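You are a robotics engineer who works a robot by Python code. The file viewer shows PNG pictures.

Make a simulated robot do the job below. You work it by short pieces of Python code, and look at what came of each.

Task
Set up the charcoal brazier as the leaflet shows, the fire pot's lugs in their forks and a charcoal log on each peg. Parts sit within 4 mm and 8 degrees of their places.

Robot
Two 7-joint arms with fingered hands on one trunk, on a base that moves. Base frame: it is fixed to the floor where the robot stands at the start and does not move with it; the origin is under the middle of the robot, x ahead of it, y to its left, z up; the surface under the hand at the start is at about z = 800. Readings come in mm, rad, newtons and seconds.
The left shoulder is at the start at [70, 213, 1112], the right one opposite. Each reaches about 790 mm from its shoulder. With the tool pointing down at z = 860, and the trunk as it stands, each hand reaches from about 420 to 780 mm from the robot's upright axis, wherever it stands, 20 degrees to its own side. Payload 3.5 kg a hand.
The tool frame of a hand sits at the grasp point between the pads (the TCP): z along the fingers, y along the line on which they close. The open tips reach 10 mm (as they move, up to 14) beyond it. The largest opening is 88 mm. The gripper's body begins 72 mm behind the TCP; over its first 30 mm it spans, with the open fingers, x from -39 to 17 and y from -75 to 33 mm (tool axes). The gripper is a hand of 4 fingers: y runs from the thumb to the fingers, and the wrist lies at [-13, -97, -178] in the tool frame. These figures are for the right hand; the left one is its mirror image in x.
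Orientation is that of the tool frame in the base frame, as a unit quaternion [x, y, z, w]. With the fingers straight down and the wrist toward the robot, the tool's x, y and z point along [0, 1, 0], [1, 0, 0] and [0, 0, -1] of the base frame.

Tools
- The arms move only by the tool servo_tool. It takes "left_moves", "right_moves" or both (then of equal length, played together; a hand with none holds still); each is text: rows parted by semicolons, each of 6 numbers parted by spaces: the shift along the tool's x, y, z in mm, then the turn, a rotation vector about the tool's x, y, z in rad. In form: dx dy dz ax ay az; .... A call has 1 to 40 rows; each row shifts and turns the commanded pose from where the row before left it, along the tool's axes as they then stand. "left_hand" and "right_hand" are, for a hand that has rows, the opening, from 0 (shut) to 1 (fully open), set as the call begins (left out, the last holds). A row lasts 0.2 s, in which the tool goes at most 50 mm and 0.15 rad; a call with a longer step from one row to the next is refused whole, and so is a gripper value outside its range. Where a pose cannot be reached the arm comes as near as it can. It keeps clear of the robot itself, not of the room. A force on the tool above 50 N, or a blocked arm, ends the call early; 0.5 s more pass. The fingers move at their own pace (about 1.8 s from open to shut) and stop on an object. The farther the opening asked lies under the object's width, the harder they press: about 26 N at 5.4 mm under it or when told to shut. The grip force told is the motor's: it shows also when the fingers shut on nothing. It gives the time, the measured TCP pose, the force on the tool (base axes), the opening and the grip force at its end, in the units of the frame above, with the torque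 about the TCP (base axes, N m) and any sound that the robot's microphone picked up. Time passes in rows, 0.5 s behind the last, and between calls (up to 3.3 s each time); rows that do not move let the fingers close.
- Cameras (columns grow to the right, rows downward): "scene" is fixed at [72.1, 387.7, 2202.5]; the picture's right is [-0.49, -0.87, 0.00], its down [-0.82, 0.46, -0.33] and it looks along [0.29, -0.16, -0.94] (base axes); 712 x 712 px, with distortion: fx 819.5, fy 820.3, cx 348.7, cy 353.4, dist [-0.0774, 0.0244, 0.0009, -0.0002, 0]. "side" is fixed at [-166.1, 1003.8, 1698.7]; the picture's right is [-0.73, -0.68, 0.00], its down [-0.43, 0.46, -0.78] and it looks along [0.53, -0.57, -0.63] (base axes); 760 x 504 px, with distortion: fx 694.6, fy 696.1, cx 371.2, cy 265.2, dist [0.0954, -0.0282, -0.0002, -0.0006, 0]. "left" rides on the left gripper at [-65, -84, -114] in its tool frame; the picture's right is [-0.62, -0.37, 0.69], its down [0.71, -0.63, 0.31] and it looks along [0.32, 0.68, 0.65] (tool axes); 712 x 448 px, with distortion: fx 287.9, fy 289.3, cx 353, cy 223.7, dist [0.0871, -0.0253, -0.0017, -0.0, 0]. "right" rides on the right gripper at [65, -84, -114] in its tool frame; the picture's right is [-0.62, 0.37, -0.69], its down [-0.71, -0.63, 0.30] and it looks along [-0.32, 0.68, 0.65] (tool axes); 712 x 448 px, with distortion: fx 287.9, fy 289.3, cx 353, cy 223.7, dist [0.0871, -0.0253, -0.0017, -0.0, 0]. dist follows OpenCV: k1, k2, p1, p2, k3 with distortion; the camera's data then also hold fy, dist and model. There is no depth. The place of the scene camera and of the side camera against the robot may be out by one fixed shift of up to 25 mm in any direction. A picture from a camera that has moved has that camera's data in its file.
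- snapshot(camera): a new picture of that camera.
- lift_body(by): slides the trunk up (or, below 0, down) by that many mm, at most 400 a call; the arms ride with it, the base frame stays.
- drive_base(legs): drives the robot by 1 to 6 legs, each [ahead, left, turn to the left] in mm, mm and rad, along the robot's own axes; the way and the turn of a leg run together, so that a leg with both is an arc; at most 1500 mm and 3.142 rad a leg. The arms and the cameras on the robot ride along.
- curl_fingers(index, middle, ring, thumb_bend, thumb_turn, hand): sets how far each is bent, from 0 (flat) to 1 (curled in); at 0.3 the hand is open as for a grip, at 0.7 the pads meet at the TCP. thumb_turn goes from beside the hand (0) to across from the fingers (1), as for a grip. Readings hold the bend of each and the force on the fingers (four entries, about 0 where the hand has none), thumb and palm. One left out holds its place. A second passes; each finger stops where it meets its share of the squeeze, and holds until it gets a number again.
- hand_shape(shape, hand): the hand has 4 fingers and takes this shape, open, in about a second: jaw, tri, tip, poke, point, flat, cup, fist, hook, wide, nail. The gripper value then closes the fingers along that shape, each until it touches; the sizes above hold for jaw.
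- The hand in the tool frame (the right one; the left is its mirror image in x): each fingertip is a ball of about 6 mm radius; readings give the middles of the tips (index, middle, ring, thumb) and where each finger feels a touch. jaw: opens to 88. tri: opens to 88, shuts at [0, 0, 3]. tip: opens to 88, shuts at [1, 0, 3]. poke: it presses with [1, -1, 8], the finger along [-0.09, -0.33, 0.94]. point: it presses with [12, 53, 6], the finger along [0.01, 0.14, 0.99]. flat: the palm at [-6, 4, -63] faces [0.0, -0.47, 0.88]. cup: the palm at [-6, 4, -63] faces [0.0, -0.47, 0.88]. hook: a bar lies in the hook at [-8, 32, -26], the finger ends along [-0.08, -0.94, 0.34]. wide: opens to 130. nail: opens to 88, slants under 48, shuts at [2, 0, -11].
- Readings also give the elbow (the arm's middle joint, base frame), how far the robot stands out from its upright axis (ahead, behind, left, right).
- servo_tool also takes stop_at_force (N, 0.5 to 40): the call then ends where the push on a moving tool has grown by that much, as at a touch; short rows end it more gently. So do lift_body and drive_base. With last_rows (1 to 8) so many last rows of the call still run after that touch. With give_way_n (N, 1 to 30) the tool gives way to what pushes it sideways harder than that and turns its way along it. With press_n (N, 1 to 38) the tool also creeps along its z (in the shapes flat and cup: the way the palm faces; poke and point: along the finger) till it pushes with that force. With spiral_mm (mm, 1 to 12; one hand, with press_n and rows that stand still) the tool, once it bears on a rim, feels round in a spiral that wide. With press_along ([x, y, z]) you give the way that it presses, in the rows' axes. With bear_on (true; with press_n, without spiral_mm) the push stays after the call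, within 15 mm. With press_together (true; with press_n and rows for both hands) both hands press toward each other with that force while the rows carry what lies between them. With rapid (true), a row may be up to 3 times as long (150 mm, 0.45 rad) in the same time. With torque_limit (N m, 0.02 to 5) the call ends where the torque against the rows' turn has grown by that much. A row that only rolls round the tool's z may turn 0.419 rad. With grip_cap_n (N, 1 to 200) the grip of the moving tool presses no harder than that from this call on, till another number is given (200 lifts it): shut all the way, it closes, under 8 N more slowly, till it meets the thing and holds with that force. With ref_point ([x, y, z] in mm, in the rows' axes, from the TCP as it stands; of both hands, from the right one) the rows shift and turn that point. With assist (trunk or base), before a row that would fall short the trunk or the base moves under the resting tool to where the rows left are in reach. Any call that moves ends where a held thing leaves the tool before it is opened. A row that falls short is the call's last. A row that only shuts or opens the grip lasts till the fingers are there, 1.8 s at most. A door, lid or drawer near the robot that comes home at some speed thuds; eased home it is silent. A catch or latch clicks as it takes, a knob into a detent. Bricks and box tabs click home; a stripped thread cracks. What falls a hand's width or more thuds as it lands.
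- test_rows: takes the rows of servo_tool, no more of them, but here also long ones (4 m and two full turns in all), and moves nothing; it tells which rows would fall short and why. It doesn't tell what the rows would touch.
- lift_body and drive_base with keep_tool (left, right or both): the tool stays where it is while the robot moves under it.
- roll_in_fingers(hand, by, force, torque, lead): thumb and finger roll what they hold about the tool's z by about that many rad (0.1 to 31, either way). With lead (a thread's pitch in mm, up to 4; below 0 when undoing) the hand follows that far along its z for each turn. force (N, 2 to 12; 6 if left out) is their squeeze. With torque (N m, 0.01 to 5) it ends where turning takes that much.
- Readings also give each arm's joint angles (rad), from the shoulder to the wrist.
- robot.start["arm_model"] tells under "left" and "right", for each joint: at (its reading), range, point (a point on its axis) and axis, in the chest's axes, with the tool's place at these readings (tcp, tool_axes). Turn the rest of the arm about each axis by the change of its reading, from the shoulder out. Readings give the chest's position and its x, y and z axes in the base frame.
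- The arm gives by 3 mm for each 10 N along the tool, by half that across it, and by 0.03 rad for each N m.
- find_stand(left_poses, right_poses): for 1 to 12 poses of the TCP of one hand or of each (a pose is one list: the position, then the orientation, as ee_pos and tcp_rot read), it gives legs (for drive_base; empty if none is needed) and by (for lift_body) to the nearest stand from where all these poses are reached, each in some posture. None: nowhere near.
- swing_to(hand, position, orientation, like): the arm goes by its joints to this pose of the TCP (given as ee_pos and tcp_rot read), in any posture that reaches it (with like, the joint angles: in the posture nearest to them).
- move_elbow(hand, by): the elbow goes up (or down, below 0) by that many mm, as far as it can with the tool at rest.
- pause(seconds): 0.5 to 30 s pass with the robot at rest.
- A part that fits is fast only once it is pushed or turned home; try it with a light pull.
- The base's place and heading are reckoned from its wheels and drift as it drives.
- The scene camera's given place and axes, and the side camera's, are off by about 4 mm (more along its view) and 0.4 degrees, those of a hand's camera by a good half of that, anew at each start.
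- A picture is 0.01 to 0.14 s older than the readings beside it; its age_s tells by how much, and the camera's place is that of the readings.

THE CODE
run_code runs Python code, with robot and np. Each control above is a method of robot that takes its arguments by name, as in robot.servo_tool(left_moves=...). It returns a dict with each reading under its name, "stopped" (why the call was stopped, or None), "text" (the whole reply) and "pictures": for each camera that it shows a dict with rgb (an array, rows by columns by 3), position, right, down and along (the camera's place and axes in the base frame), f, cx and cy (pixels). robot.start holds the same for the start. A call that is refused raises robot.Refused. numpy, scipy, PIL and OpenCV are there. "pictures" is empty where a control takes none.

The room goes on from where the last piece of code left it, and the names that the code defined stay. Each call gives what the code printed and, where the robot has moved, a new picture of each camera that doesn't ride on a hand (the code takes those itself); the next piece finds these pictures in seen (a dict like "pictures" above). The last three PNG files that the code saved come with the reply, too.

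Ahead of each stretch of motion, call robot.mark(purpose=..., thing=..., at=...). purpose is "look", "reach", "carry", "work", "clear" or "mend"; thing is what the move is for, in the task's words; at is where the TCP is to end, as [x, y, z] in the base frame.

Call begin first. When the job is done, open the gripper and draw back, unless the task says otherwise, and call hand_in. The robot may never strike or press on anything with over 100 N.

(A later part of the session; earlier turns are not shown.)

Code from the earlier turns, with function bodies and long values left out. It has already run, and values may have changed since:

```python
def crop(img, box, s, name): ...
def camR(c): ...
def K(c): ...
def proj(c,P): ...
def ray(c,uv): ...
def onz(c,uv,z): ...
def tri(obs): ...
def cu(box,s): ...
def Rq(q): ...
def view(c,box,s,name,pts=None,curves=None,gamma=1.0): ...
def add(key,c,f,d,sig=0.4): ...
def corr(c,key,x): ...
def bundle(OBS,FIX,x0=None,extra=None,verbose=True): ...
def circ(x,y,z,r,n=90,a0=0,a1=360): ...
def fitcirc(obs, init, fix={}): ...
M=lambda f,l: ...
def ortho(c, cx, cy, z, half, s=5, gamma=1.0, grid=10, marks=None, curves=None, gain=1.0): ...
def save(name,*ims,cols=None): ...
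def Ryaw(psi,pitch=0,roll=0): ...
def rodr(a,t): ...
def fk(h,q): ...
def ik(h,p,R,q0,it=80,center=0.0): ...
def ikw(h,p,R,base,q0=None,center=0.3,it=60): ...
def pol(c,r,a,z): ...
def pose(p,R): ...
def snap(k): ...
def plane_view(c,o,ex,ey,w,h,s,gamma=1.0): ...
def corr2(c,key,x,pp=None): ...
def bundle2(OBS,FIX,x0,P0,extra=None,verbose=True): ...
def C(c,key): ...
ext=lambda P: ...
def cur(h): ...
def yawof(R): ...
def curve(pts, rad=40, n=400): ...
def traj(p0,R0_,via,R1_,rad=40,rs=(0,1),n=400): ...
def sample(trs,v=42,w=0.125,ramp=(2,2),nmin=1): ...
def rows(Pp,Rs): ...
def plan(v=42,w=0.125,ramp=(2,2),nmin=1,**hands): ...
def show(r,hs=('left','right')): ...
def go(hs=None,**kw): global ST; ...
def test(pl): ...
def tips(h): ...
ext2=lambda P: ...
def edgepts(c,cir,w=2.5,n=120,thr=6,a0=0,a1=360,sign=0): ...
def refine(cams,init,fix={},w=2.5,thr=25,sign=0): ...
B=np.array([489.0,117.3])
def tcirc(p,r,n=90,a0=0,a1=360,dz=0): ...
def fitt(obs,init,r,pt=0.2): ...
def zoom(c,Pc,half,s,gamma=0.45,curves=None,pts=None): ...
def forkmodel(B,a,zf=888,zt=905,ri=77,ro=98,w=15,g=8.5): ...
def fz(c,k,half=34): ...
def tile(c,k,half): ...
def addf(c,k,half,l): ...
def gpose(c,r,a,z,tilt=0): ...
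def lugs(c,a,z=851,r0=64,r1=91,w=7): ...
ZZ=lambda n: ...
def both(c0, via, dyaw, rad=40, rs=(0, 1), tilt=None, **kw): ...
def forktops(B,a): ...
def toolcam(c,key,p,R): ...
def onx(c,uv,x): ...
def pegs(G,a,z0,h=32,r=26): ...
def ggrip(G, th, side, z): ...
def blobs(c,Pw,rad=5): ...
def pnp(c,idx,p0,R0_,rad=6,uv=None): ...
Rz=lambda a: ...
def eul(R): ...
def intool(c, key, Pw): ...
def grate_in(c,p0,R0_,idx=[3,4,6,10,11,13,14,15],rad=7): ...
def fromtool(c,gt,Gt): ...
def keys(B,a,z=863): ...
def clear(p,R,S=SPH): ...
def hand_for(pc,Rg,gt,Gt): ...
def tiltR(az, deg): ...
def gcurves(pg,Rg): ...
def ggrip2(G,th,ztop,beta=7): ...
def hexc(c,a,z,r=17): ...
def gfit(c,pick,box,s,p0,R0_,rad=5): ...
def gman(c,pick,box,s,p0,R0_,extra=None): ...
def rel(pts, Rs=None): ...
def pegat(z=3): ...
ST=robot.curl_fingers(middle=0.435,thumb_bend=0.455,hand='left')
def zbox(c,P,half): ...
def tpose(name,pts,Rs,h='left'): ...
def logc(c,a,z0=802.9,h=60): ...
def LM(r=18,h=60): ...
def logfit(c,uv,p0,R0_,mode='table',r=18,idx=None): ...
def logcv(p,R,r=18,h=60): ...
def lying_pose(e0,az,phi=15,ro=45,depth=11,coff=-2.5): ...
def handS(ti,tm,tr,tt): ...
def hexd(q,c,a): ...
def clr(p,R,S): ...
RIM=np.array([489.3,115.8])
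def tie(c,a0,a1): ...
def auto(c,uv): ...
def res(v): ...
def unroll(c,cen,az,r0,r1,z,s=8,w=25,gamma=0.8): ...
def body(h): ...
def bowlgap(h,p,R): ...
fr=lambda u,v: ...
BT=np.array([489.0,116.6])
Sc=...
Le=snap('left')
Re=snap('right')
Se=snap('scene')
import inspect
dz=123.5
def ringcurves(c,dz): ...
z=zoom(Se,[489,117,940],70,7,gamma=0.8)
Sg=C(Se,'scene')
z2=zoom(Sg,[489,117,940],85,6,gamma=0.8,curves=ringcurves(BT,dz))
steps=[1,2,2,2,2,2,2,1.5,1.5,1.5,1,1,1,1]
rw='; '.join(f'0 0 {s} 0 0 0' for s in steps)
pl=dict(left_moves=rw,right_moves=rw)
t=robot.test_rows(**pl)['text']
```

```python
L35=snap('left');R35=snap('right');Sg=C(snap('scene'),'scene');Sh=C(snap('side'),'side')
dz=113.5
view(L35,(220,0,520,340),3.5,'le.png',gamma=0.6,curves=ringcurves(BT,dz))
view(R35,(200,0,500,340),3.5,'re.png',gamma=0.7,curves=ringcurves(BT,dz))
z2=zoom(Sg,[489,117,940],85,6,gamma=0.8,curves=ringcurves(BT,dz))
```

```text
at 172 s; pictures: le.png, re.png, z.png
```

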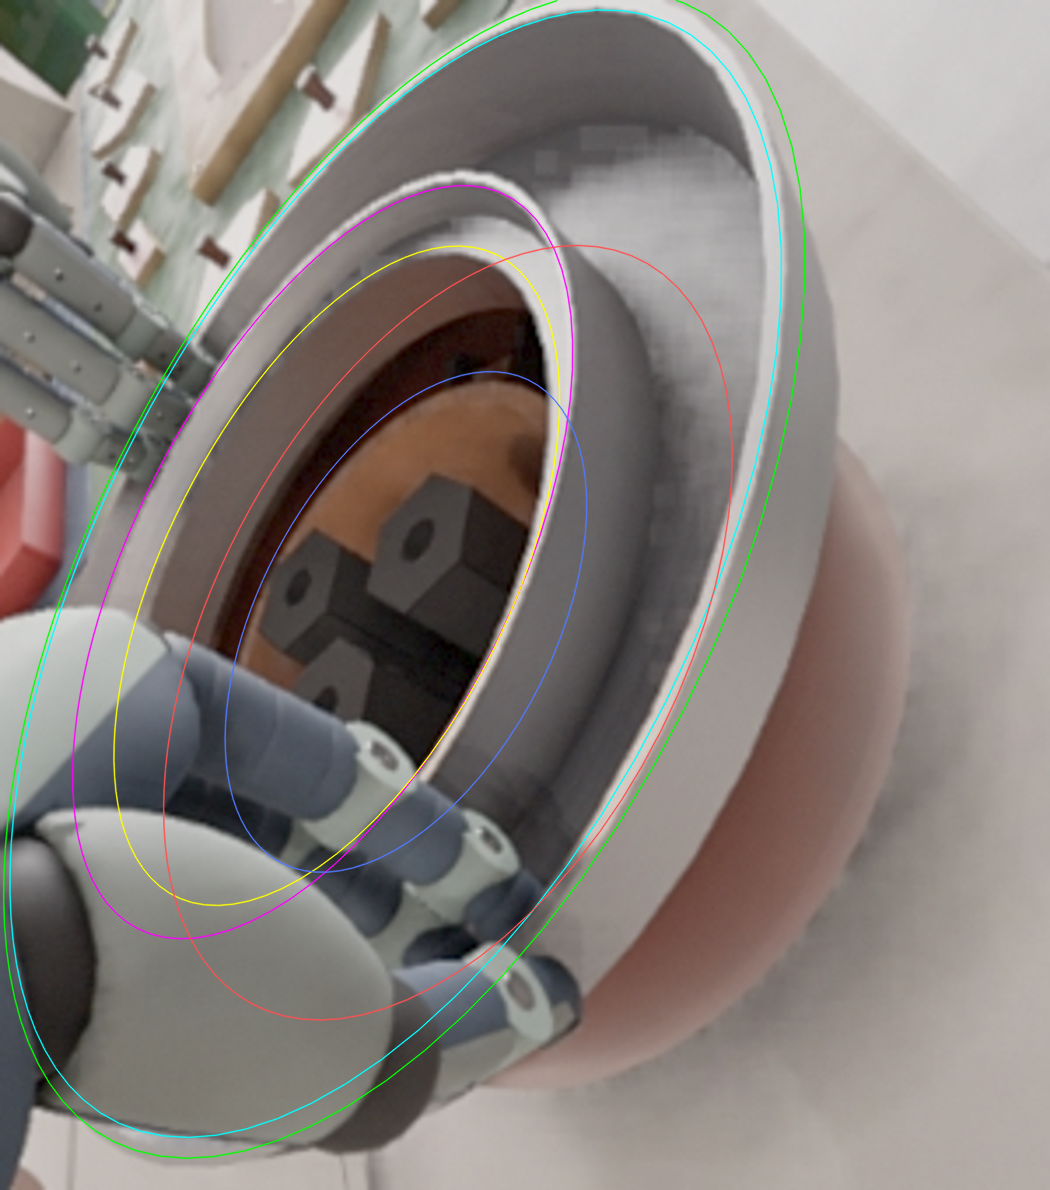

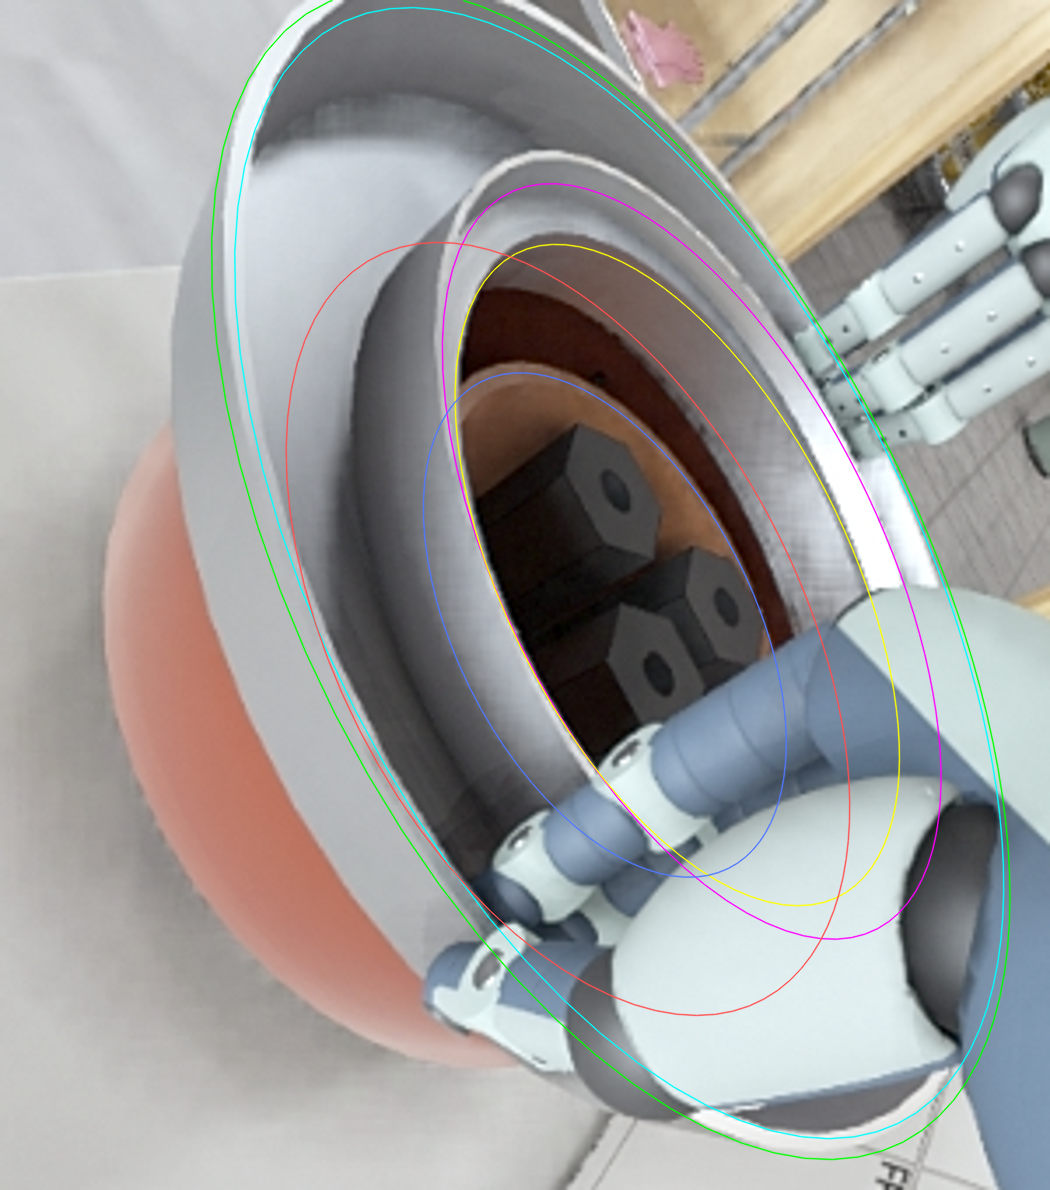

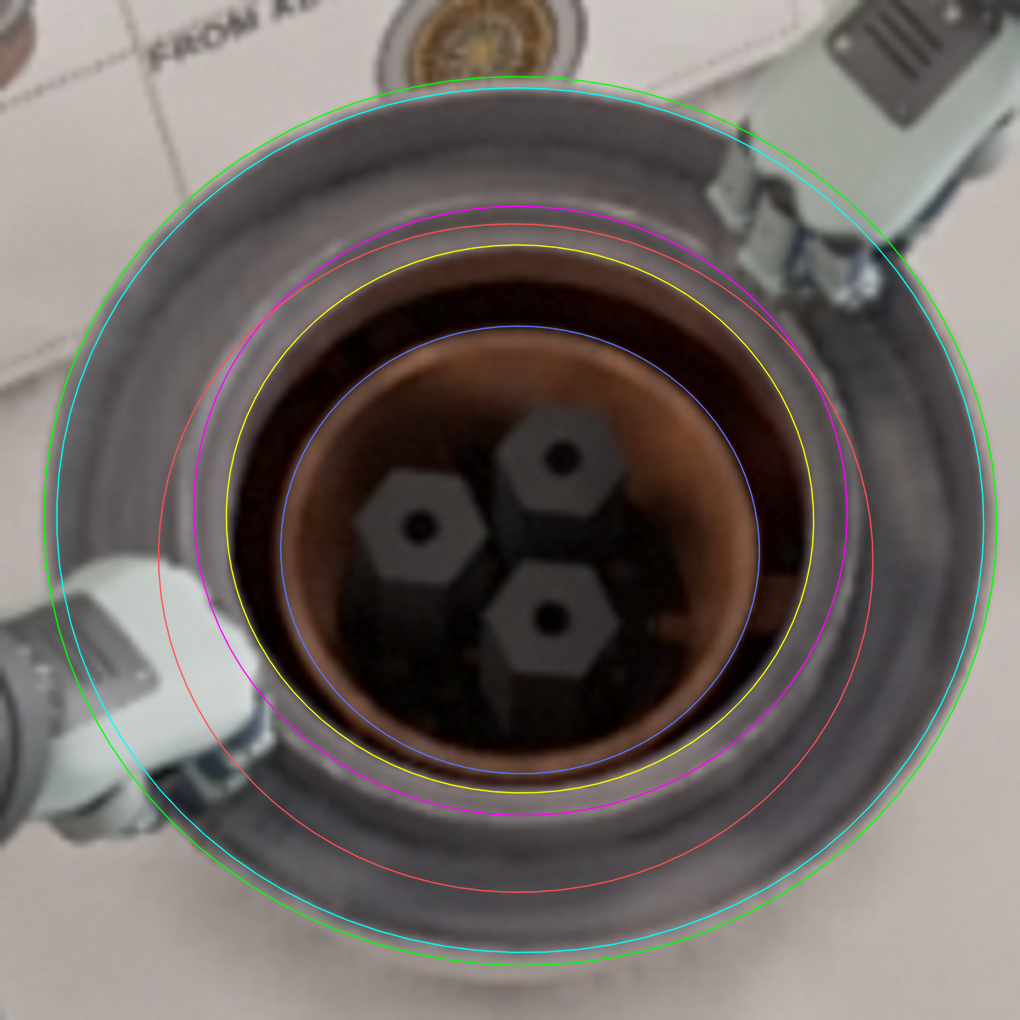

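```python
robot.mark(purpose='carry',thing='steel ring',at=[465.7,240,933.5])
steps=[1]*11
rw='; '.join(f'0 0 {s} 0 0 0' for s in steps)+'; 0 0 0 0 0 0; 0 0 0 0 0 0; 0 0 0 0 0 0'
pl=dict(left_moves=rw,right_moves=rw)
r=go(**pl,stop_at_force=4,last_rows=3)
print([l for l in r['text'].split('\n') if 'mean' in l or 'sound' in l or 'heard' in l])
```

```text
t 175.1 stopped: None
  left [465.1 239.1 935.5] yaw -80.5 z-axis [ 0. -0. -1.] F [1.4, -2.4, -1.6] M [-0.06, -0.02, -0.08] w 2.6 gf 17.7 ff [8.2, 5.1, 2.7, 0.1, 13.3, 0.1]
    tips [[-4.9, 6.3, 2.7], [7.5, 5.3, 3.0], [22.4, 5.9, 0.1], [-1.1, -3.6, 1.7]] q [2.272, 0.771, 0.84, 2.107, 0.466, -0.356, -1.522]
  right [508.9  -7.4 934.5] yaw 99.9 z-axis [ 0.  0. -1.] F [-0.5, 2.5, -1.9] M [0.08, 0.01, 0.06] w 0.0 gf 17.6 ff [12.1, 6.9, 1.6, 0.0, 17.4, 0.1]
    tips [[3.3, 5.3, 2.9], [-9.3, 5.5, 2.6], [-24.3, 7.3, 0.5], [-1.7, -5.8, 2.1]] q [2.367, 0.553, 0.422, 1.773, 0.066, -0.829, -1.798]
  > left_mean force: [0.69, -2.82, -1.05]
  > left_touch: [[-4.9, 3.0, 2.6], [7.9, 2.3, 3.3], [25.3, 2.0, 1.0], [0.1, 0.0, 1.2]]
  > right_mean force: [-0.93, 3.09, -0.66]
  > right_touch: [[2.1, 2.4, 4.6], [-9.0, 3.0, 4.1], [-23.9, 2.6, 1.5], [-0.5, -3.1, 0.5]]
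  > left joints allow a turn about the tool's z of: [2.094, -4.887]
  > right joints allow a turn about the tool's z of: [4.189, -1.745]
  > a touch in row 8; it went on from row 12
['left_mean force: [0.69, -2.82, -1.05]', 'right_mean force: [-0.93, 3.09, -0.66]']
at 175 s; pictures: scene, side
```

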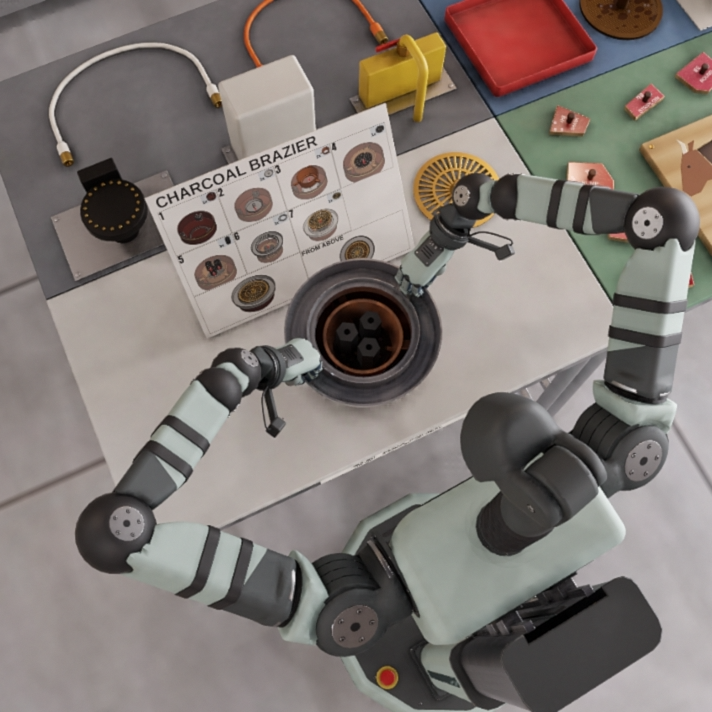

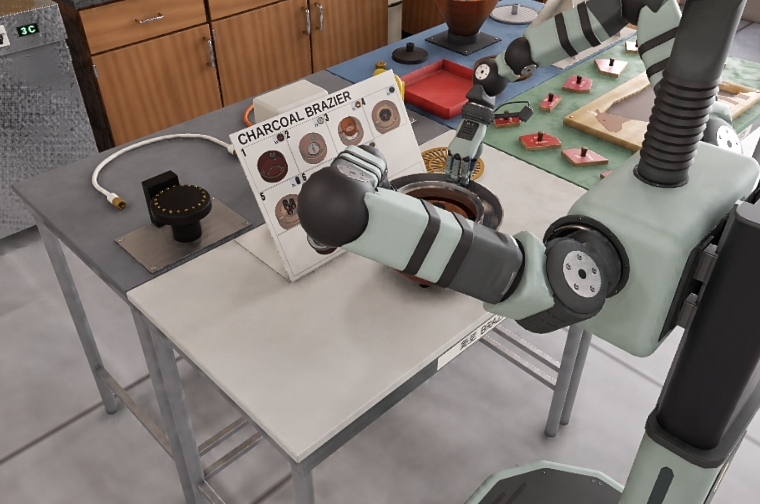

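```python
L36=snap('left');R36=snap('right');Sg=C(snap('scene'),'scene');Sh=C(snap('side'),'side')
dz=107.5
view(L36,(220,0,520,340),3.5,'le.png',gamma=0.6,curves=ringcurves(BT,dz))
view(R36,(200,0,500,340),3.5,'re.png',gamma=0.7,curves=ringcurves(BT,dz))
z2=zoom(Sg,[489,117,940],85,6,gamma=0.8,curves=ringcurves(BT,dz))
```

```text
at 175 s; pictures: le.png, re.png, z.png
```

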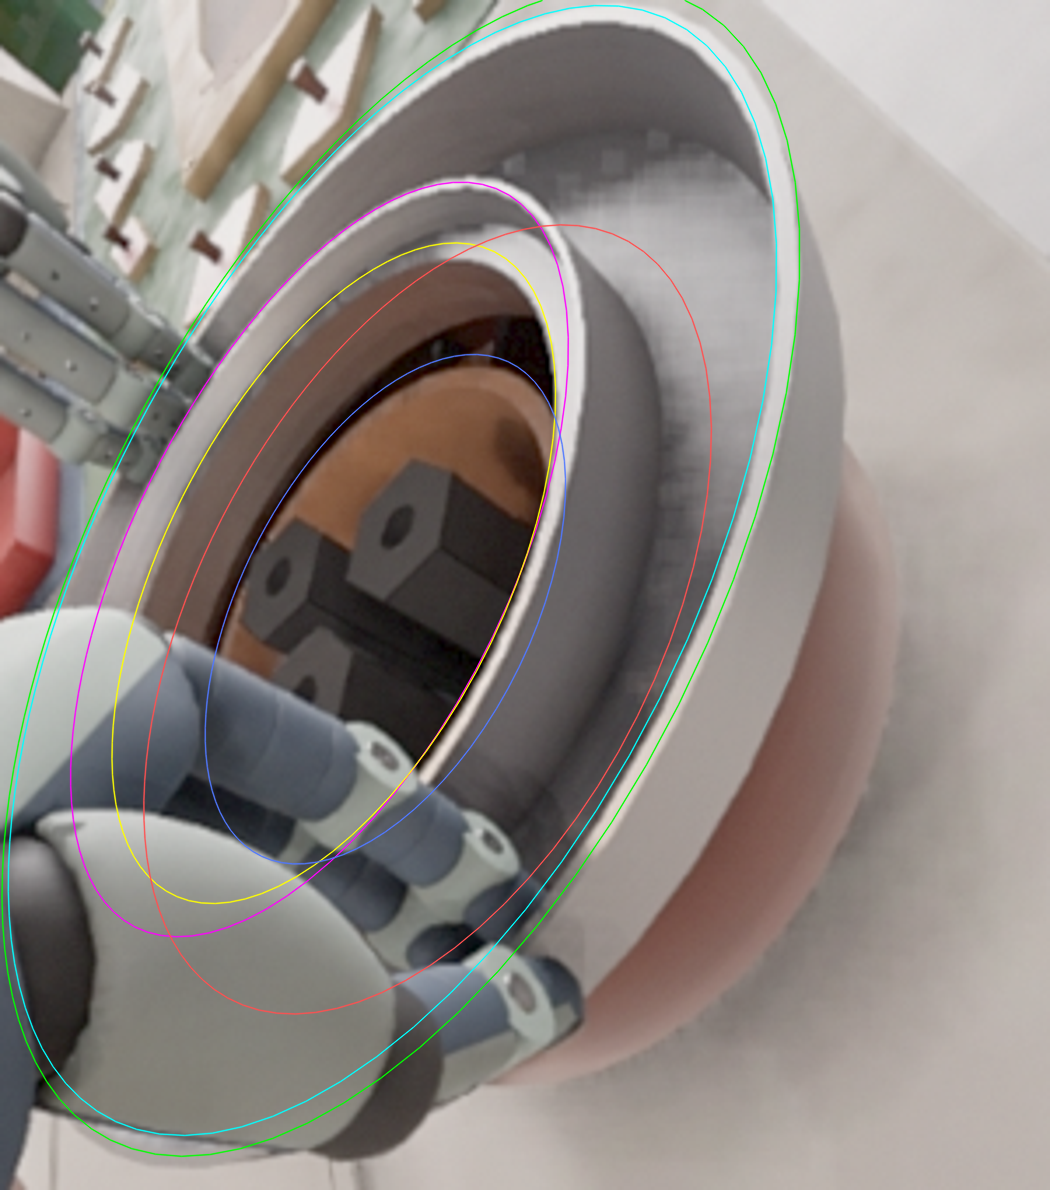

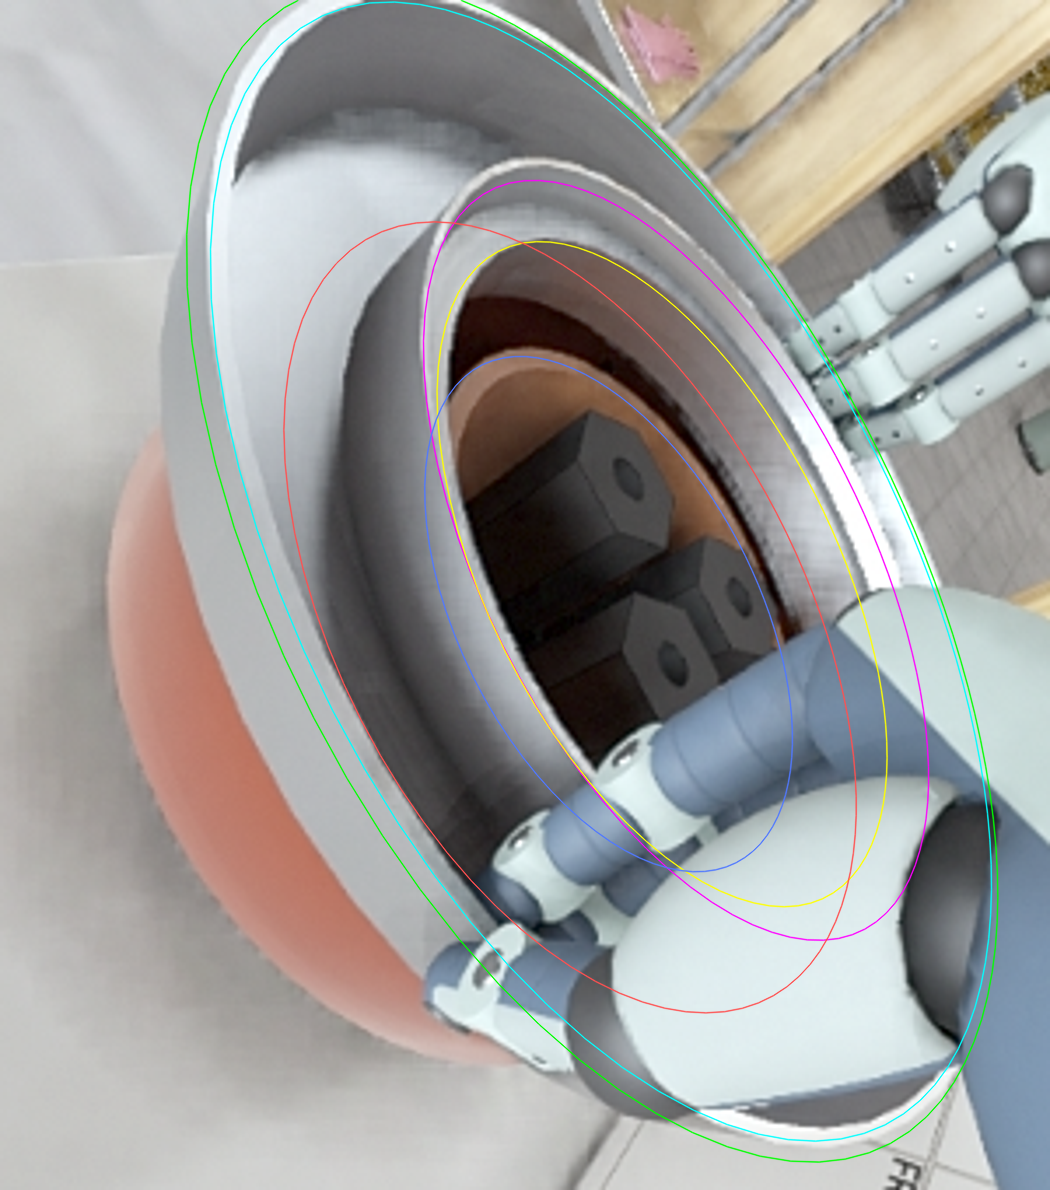

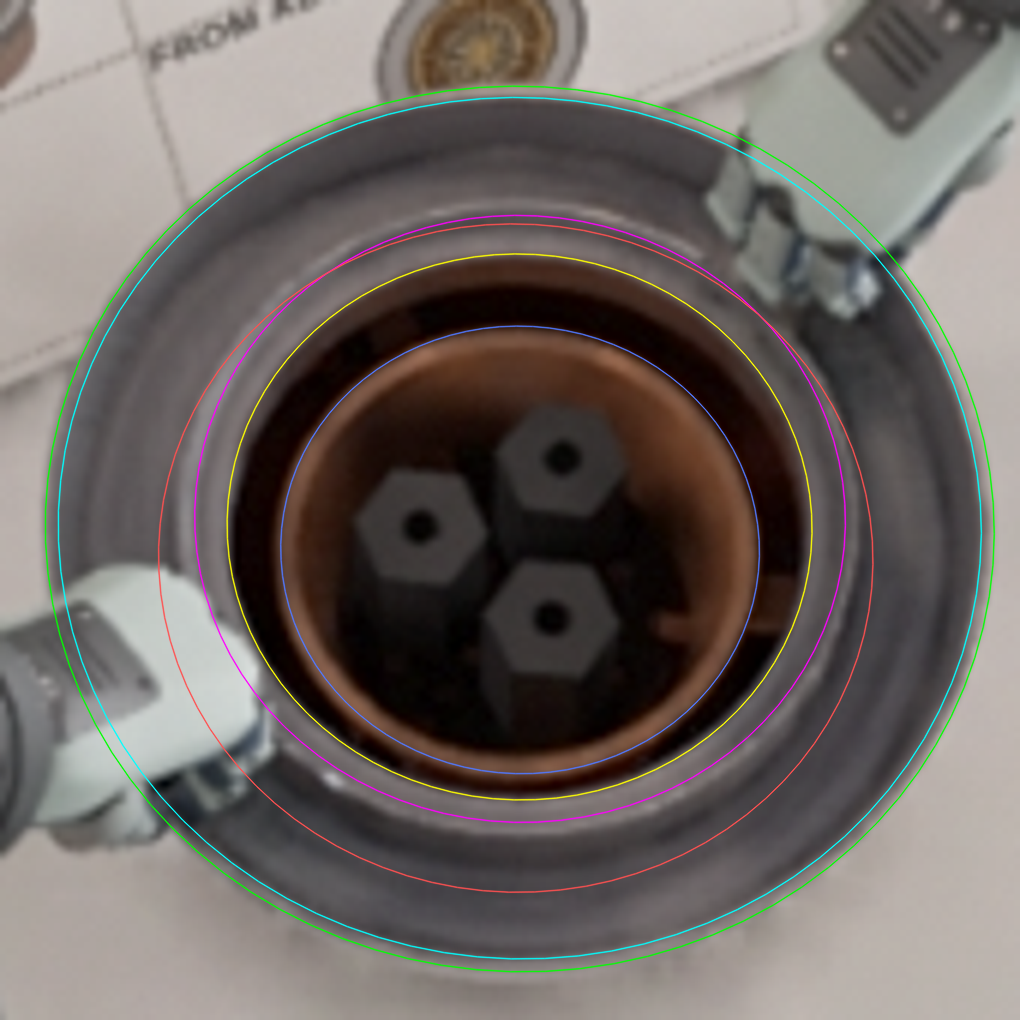

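```python
robot.mark(purpose='work',thing='steel ring',at=[465.1,239.1,933.5])
rw='0 0 0.7 0 0 0; 0 0 0.7 0 0 0; 0 0 0.6 0 0 0; 0 0 0 0 0 0; 0 0 0 0 0 0; 0 0 0 0 0 0'
r=go(left_moves=rw,right_moves=rw)
L37=snap('left');R37=snap('right');Sg=C(snap('scene'),'scene');Sh=C(snap('side'),'side')
dz=106.5
view(L37,(220,0,520,340),3.5,'le.png',gamma=0.6,curves=ringcurves(BT,dz))
view(R37,(200,0,500,340),3.5,'re.png',gamma=0.7,curves=ringcurves(BT,dz))
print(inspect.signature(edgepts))
```

```text
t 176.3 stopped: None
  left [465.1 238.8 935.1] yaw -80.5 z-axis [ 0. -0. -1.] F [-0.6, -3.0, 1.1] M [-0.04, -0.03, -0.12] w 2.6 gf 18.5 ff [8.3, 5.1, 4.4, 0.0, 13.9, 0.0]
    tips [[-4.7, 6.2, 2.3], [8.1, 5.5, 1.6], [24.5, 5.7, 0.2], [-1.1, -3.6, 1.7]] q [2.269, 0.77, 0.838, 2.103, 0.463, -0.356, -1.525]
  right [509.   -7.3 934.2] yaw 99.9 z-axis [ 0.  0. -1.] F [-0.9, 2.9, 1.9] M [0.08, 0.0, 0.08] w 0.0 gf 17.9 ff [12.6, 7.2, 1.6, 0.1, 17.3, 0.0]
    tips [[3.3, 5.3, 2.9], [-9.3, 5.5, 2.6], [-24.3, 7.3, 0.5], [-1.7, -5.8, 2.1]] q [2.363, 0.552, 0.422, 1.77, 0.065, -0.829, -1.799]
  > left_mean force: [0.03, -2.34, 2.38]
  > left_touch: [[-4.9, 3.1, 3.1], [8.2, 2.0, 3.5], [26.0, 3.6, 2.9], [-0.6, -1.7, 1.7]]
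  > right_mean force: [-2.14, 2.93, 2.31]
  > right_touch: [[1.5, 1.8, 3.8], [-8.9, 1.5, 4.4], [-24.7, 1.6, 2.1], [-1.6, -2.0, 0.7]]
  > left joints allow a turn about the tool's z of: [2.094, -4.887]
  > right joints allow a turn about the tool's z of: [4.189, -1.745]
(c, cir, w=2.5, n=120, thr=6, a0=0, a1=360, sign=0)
at 176 s; pictures: scene, side, le.png, re.png
```

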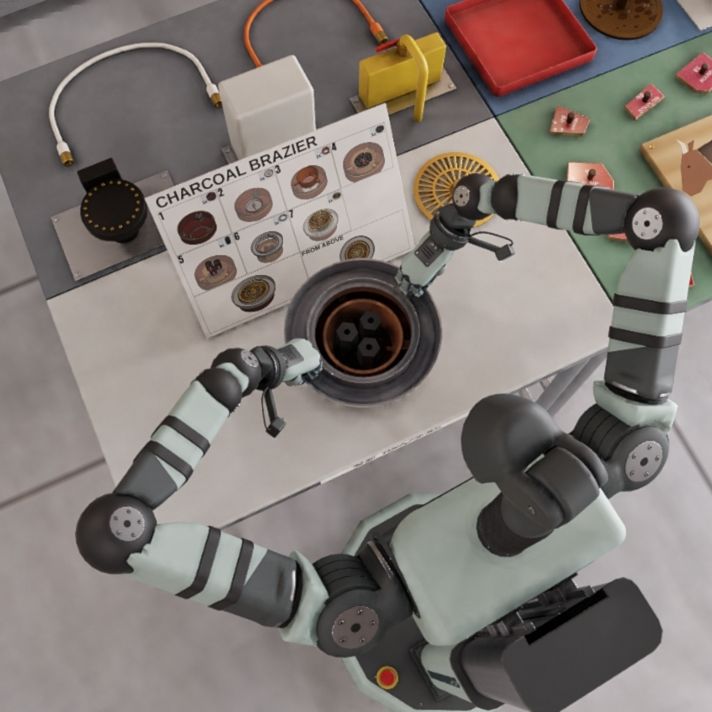

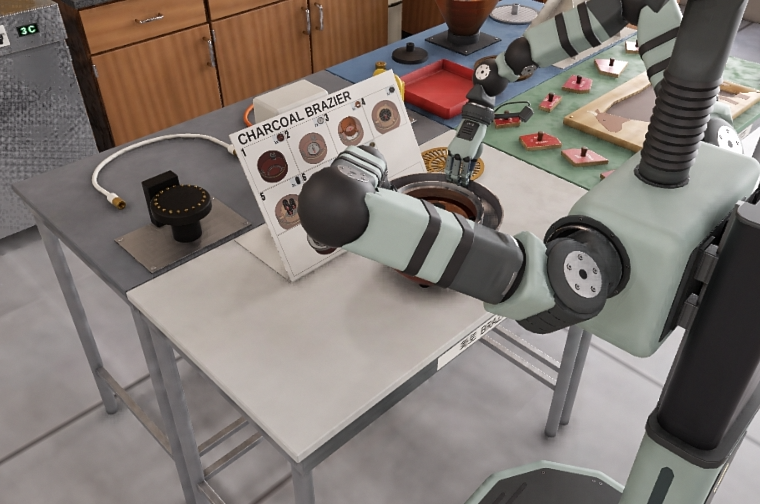

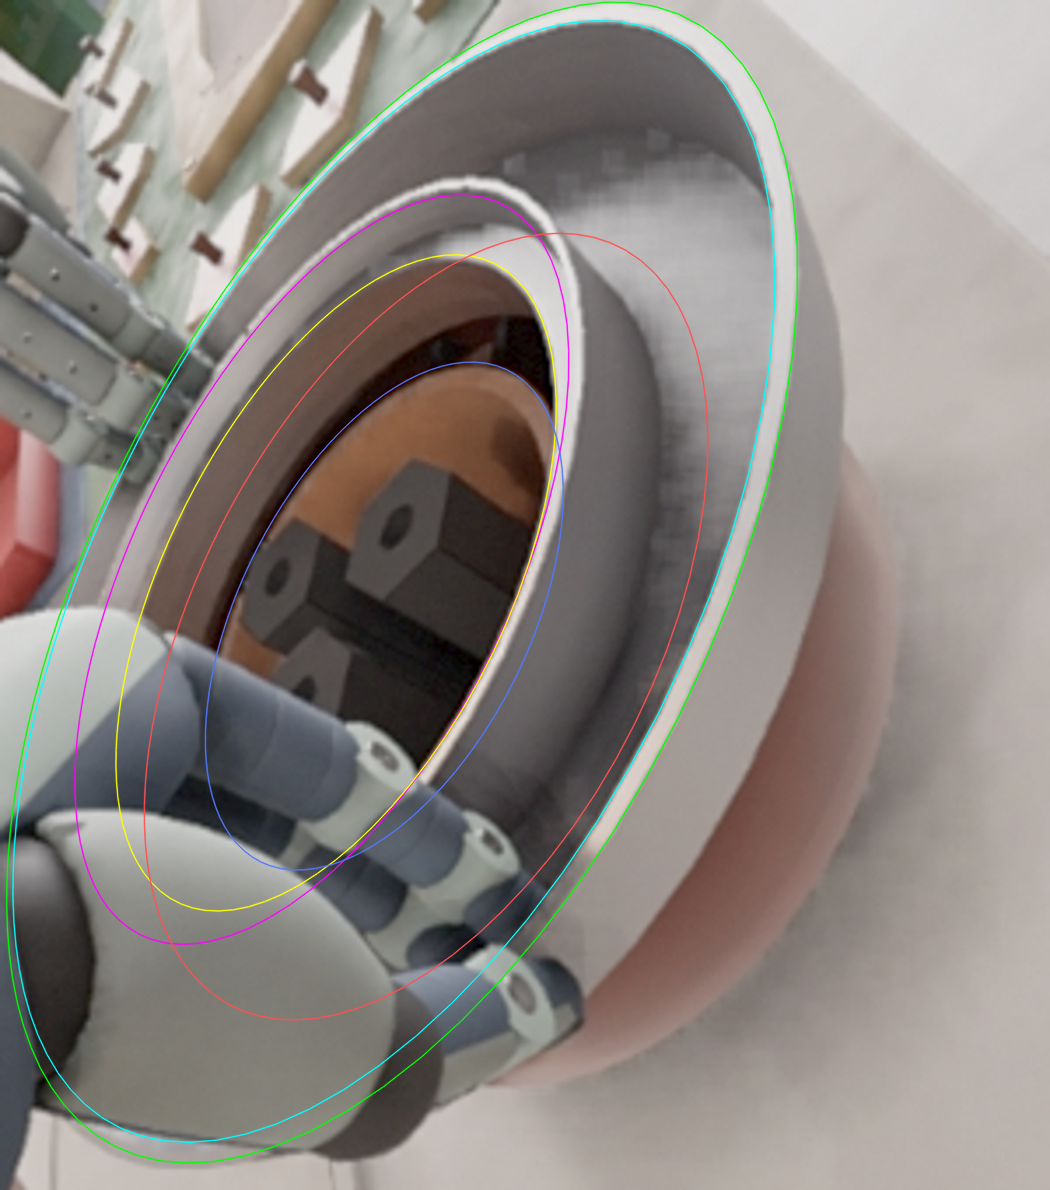

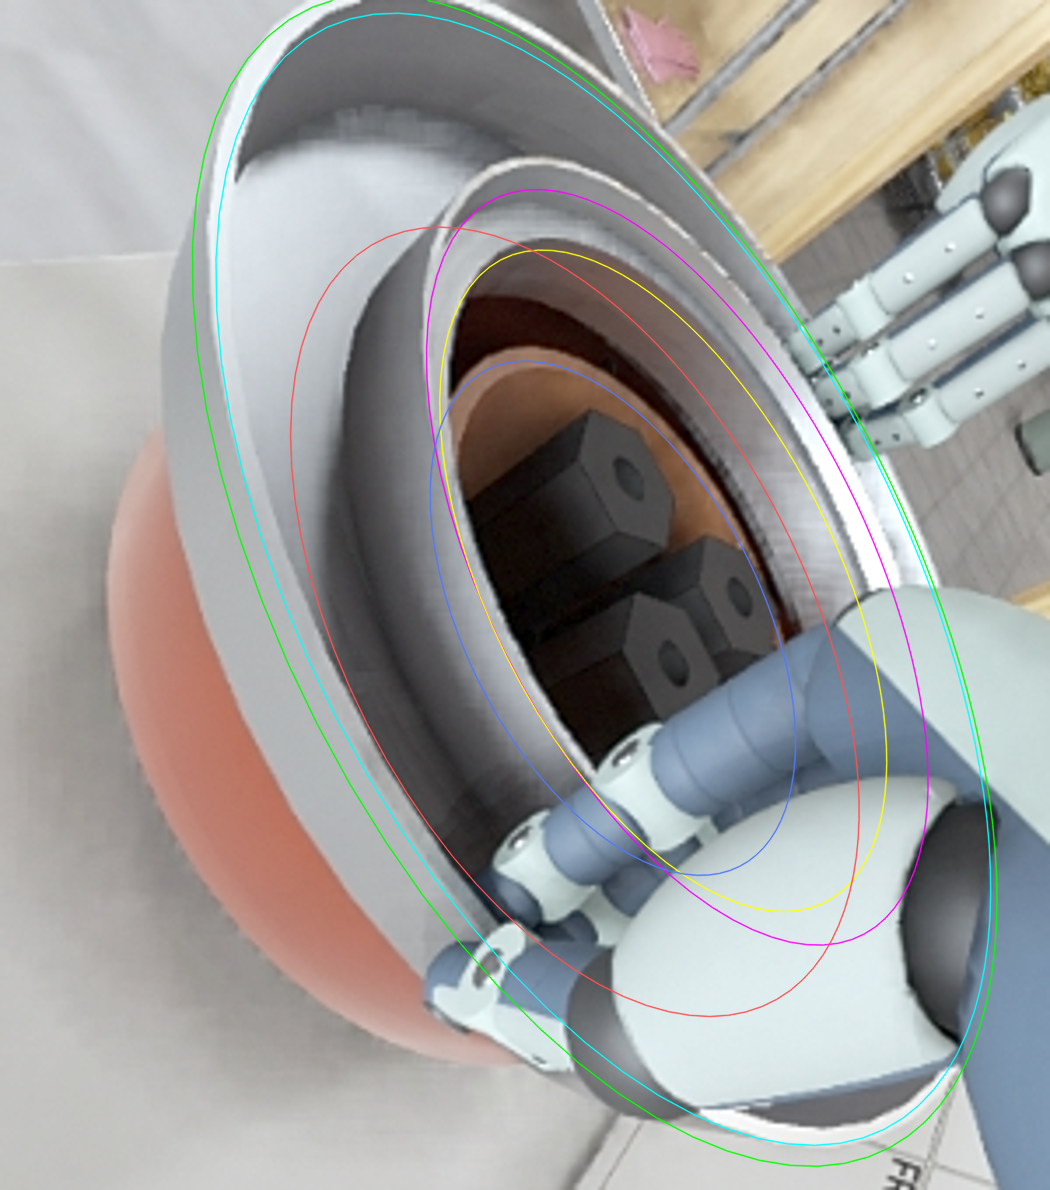

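```python
GR=np.array([698.,-212.])
def campose(h,p,R):
    s=1 if h=='left' else -1
    c=dict(L37 if h=='left' else R37)
    c['position']=np.array(p)+R@np.array([-65*s,-84,-114.])
    c['right']=R@np.array([-0.62,-0.37*s,0.69*s]); c['down']=R@np.array([0.71*s,-0.63,0.31]); c['along']=R@np.array([0.32*s,0.68,0.65])
    return c
for yaw in (-60,-70):
    c=campose('left',[462,350,1005],Ryaw(yaw))
    uv=proj(c,circ(489,117,943,90,n=9)); print(yaw,np.round(uv).tolist())
pl=plan(v=42,w=0.125,left=dict(via=[[465,239,985],[462,350,1005]],R1_=Ryaw(-65),rad=30,rs=(0.3,1)),
        right=dict(via=[[509,-7,985],[570,-135,965],[698,-212,880]],R1_=Ryaw(40),rad=50,rs=(0.15,1)))
print(len(pl['right_moves'].split(';')))
print(robot.test_rows(**pl)['text'])
for yaw in (20,40,60):
    print(yaw, ikw('right',np.array([698,-212,818.]),Ryaw(yaw),(51.5,141.5,0,1112),np.array(ST['right_joint angles'])))
    print(yaw, ikw('right',np.array([489,117,950.]),Ryaw(yaw),(51.5,141.5,0,1112),np.array(ST['right_joint angles'])))
print(robot.start['arm_model']['right'])
```

```text
-60 [[324.0, 122.0], [338.0, 154.0], [385.0, 145.0], [444.0, 82.0], [464.0, 8.0], [428.0, -11.0], [377.0, 22.0], [339.0, 73.0], [324.0, 122.0]]
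-70 [[304.0, 152.0], [321.0, 178.0], [365.0, 163.0], [413.0, 100.0], [420.0, 38.0], [386.0, 28.0], [344.0, 60.0], [314.0, 107.0], [304.0, 152.0]]
12
every row is in reach
left fingertips at the last pose, as now bent (base frame): [[460.0, 344.0, 1000.0], [472.0, 350.0, 1001.0], [487.0, 356.0, 1003.0], [460.0, 355.0, 1001.0]]
right fingertips at the last pose, as now bent (base frame): [[701.0, -206.0, 876.0], [710.0, -215.0, 876.0], [720.0, -225.0, 878.0], [696.0, -215.0, 877.0]]
20 (array([ 1.82,  0.65,  0.53,  1.04,  0.15, -0.37, -1.08]), np.float64(1.4175730717388648e-13), np.float64(1.006708372837966), array([[  67.  , -146.  ,    0.3 ],
       [  66.95, -213.5 ,    0.22],
       [ 135.04, -267.4 ,   17.78],
       [ 308.55, -381.54,   36.89],
       [ 504.45, -393.89,  -69.89],
       [ 559.81, -398.5 , -116.18],
       [ 590.82, -387.17, -160.12]]))
20 (array([ 2.46,  0.19,  0.86,  2.19,  0.68,  0.17, -0.03]), np.float64(2.0196234334357767e-13), np.float64(0.32777786833559786), array([[  67.  , -146.  ,    0.3 ],
       [  66.99, -213.5 ,    0.2 ],
       [ 121.47, -230.56,   67.95],
       [ 265.67, -248.87,  217.51],
       [ 319.84,  -81.18,   80.1 ],
       [ 350.78,  -69.42,   15.82],
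       [ 381.82,  -58.17,  -28.12]]))
40 (array([ 1.69,  0.62,  0.57,  0.77,  0.03, -0.73, -1.33]), np.float64(1.5114994169862694e-14), np.float64(0.7357813122059467), array([[  67.  , -146.  ,    0.3 ],
       [  66.95, -213.5 ,    0.22],
       [ 138.65, -264.75,    9.29],
       [ 317.79, -371.53,    7.53],
       [ 518.34, -416.23,  -80.31],
       [ 580.43, -425.46, -116.19],
       [ 605.69, -404.18, -160.12]]))
40 (array([ 2.45,  0.32,  0.77,  2.16,  0.42,  0.1 , -0.51]), np.float64(1.777209096131725e-13), np.float64(0.35095764308792754), array([[  67.  , -146.  ,    0.3 ],
       [  66.99, -213.5 ,    0.2 ],
       [ 120.66, -241.33,   64.97],
       [ 265.71, -287.23,  207.62],
       [ 344.04, -123.81,   76.88],
       [ 371.4 ,  -96.4 ,   15.82],
       [ 396.69,  -75.18,  -28.12]]))
60 (array([ 1.36,  0.41,  0.74,  0.03, -0.01, -1.32, -1.58]), np.float64(12.056165826733393), np.float64(0.0), array([[  67.  , -146.  ,    0.3 ],
       [  66.94, -213.5 ,    0.24],
       [ 146.54, -248.67,  -16.37],
       [ 335.37, -312.8 ,  -77.41],
       [ 532.81, -414.37, -102.65],
       [ 598.33, -441.03, -117.63],
       [ 615.02, -412.31, -161.42]]))
60 (array([ 2.4 ,  0.4 ,  0.72,  2.08,  0.26, -0.11, -0.93]), np.float64(2.4419977338512855e-13), np.float64(0.43464267029639236), array([[  67.  , -146.  ,    0.3 ],
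       [  66.99, -213.5 ,    0.2 ],
       [ 121.97, -247.94,   60.54],
       [ 271.08, -310.73,  192.14],
       [ 371.16, -152.29,   70.43],
       [ 400.01, -114.69,   15.82],
       [ 416.49,  -86.08,  -28.12]]))
{'at': [2.58344, 0.08255, 0.77318, 1.59174, 0.79884, -0.34959, -0.07226], 'range': [[-1.15192, 2.96706], [-0.40143, 2.56563], [-2.56563, 2.56563], [0.03491, 2.51327], [-1.46608, 1.46608], [-2.00713, 2.00713], [-3.00197, 3.00197]], 'point': [[67.0, -146.0, 0.3], [67.0, -213.5, 0.2], [113.6, -220.8, 75.2], [240.6, -217.8, 240.6], [395.2, -65.2, 188.2], [456.0, -66.9, 149.1], [489.2, -66.9, 105.3]], 'axis': [[0.0, -1.0, -0.0005], [0.8496, 0.0003, -0.5274], [0.5256, -0.0829, 0.8467], [-0.5623, 0.713, 0.4188], [-0.5388, 0.0683, -0.8396], [-0.0573, -0.9974, -0.0444], [0.6051, 0.0007, -0.7961]], 'slides': [False, False, False, False, False, False, False], 'tcp': [553.6, -54.2, -28.3], 'tool_axes': [[-0.0002, 1.0, 0.0007], [1.0, 0.0002, 0.0042], [0.0042, 0.0007, -1.0]]}
at 176 s; pictures: scene, side
```

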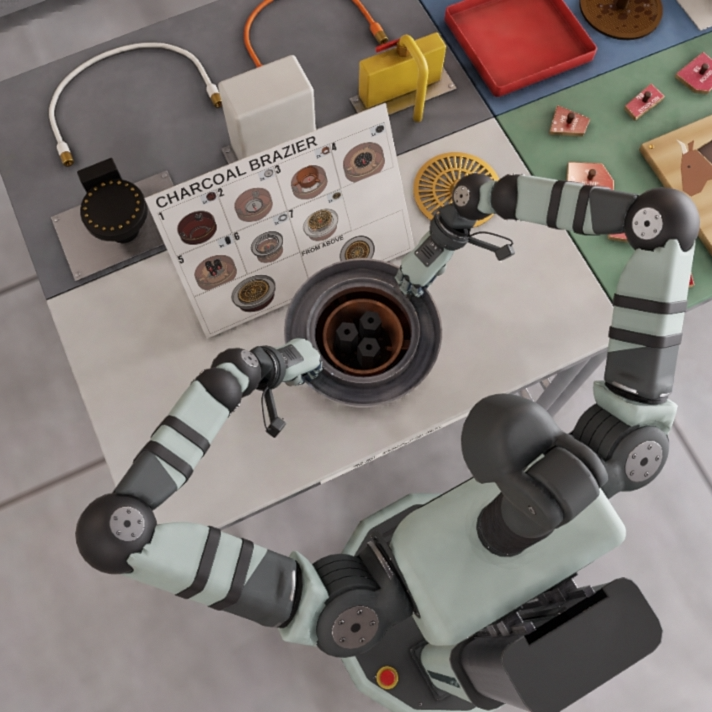

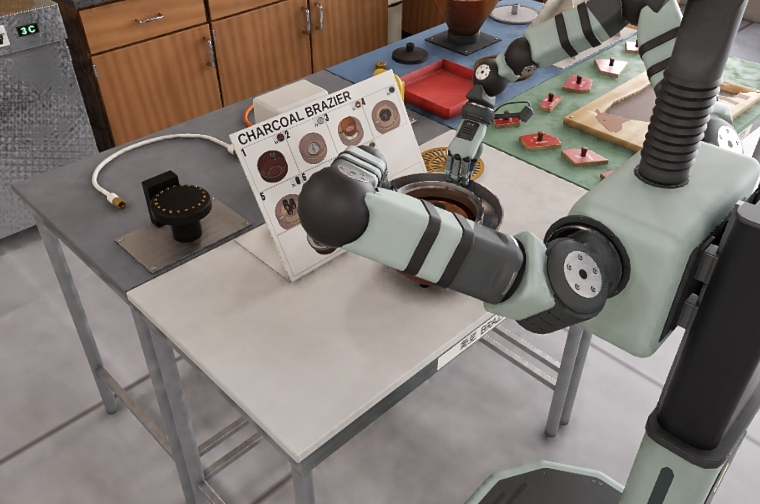

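```python
robot.mark(purpose='clear',thing='steel ring',at=[465,239,970])
rw='0 0 0 0 0 0; 0 0 0 0 0 0; 0 0 -2 0 0 0; 0 0 -6 0 0 0; 0 0 -12 0 0 0; 0 0 -16 0 0 0'
r=go(left_moves=rw,right_moves=rw,left_hand=0.15,right_hand=0.15,hs=('left','right'))
ok=r['stopped'] is None and r['left_ee_pos'][2]>962 and r['right_ee_pos'][2]>962 and r['left_grip_width']>8 and r['right_grip_width']>8
if ok:
    pL,_=cur('left'); pR,_=cur('right')
    pl=plan(v=42,w=0.125,left=dict(via=[[pL[0],pL[1]+8,992],[462,350,1005]],R1_=Ryaw(-72),rad=25,rs=(0.1,1)),
        right=dict(via=[[pR[0]+3,pR[1]-15,982],[575,-135,965],[698,-212,868]],R1_=Ryaw(25),rad=50,rs=(0.03,0.97)))
    t=robot.test_rows(**pl)['text']; print(t)
    if 'every row is in reach' in t:
        robot.mark(purpose='reach',thing='brass grill',at=[698,-212,868])
        r=go(**pl,left_hand=0.45,right_hand=0.45)
        L38=snap('left');R38=snap('right')
        view(L38,(0,0,712,448),2,'le.png',gamma=0.8,curves=ringcurves(BT,106.5))
        view(R38,(0,0,712,448),2,'re.png',gamma=0.9,curves=[circ(698,-212,806.5,85),circ(698,-212,828.5,8.5)])
```

```text
t 179.7 stopped: None
  left [465.8 240.2 970.7] yaw -80.2 z-axis [-0. -0. -1.] F [-0.1, 0.6, -0.1] M [0.0, -0.01, 0.01] w 11.2 gf 0.0 ff [0.0, 0.0, 0.1, 0.1, 0.0, 0.0]
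    tips [[-5.3, 11.8, 4.3], [8.8, 11.0, 5.2], [24.1, 12.3, -0.2], [0.1, -14.1, 2.8]] q [2.356, 0.777, 0.862, 2.094, 0.499, -0.442, -1.473]
  right [509.   -6.8 968.7] yaw 99.8 z-axis [ 0. -0. -1.] F [-0.1, 0.1, 0.1] M [0.03, -0.02, -0.02] w 14.4 gf 0.1 ff [0.0, 0.0, 0.0, 0.0, 0.0, 0.1]
    tips [[4.9, 11.6, 3.0], [-8.5, 12.9, 2.8], [-22.9, 13.2, 0.0], [0.6, -13.2, 2.3]] q [2.44, 0.553, 0.435, 1.763, 0.08, -0.895, -1.752]
  > left joints allow a turn about the tool's z of: [2.094, -3.316]
  > right joints allow a turn about the tool's z of: [3.84, -1.92]
every row is in reach
left fingertips at the last pose, as now bent (base frame): [[461.0, 337.0, 999.0], [474.0, 342.0, 999.0], [488.0, 346.0, 1003.0], [458.0, 364.0, 1000.0]]
right fingertips at the last pose, as now bent (base frame): [[709.0, -202.0, 866.0], [715.0, -214.0, 866.0], [721.0, -227.0, 869.0], [688.0, -217.0, 867.0]]
t 183.0 stopped: None
  left [ 461.8  350.9 1003. ] yaw -71.8 z-axis [-0. -0. -1.] F [-0.4, 0.4, 0.2] M [-0.05, 0.0, 0.02] w 35.9 gf 0.0 ff [0.1, 0.0, 0.1, 0.0, 0.1, 0.0]
    tips [[-5.4, 25.8, 3.9], [9.5, 25.9, 3.7], [23.1, 25.4, 0.4], [0.9, -26.2, 3.5]] q [2.635, 1.068, 0.698, 2.087, 0.724, -0.6, -1.618]
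  right [ 698.2 -212.5  868.1] yaw 25.1 z-axis [ 0.  0. -1.] F [0.0, 0.1, 0.3] M [-0.01, 0.01, -0.02] w 40.3 gf 0.1 ff [0.0, 0.1, 0.1, 0.1, 0.0, 0.0]
    tips [[4.8, 26.0, 3.2], [-9.4, 25.5, 2.9], [-22.8, 25.7, 0.5], [-0.7, -27.0, 2.1]] q [1.965, 0.66, 0.452, 1.077, 0.136, -0.487, -1.11]
  > left joints allow a turn about the tool's z of: [2.269, -5.061]
  > right joints allow a turn about the tool's z of: [1.571, -0.524]
at 183 s; pictures: scene, side, le.png, re.png
```

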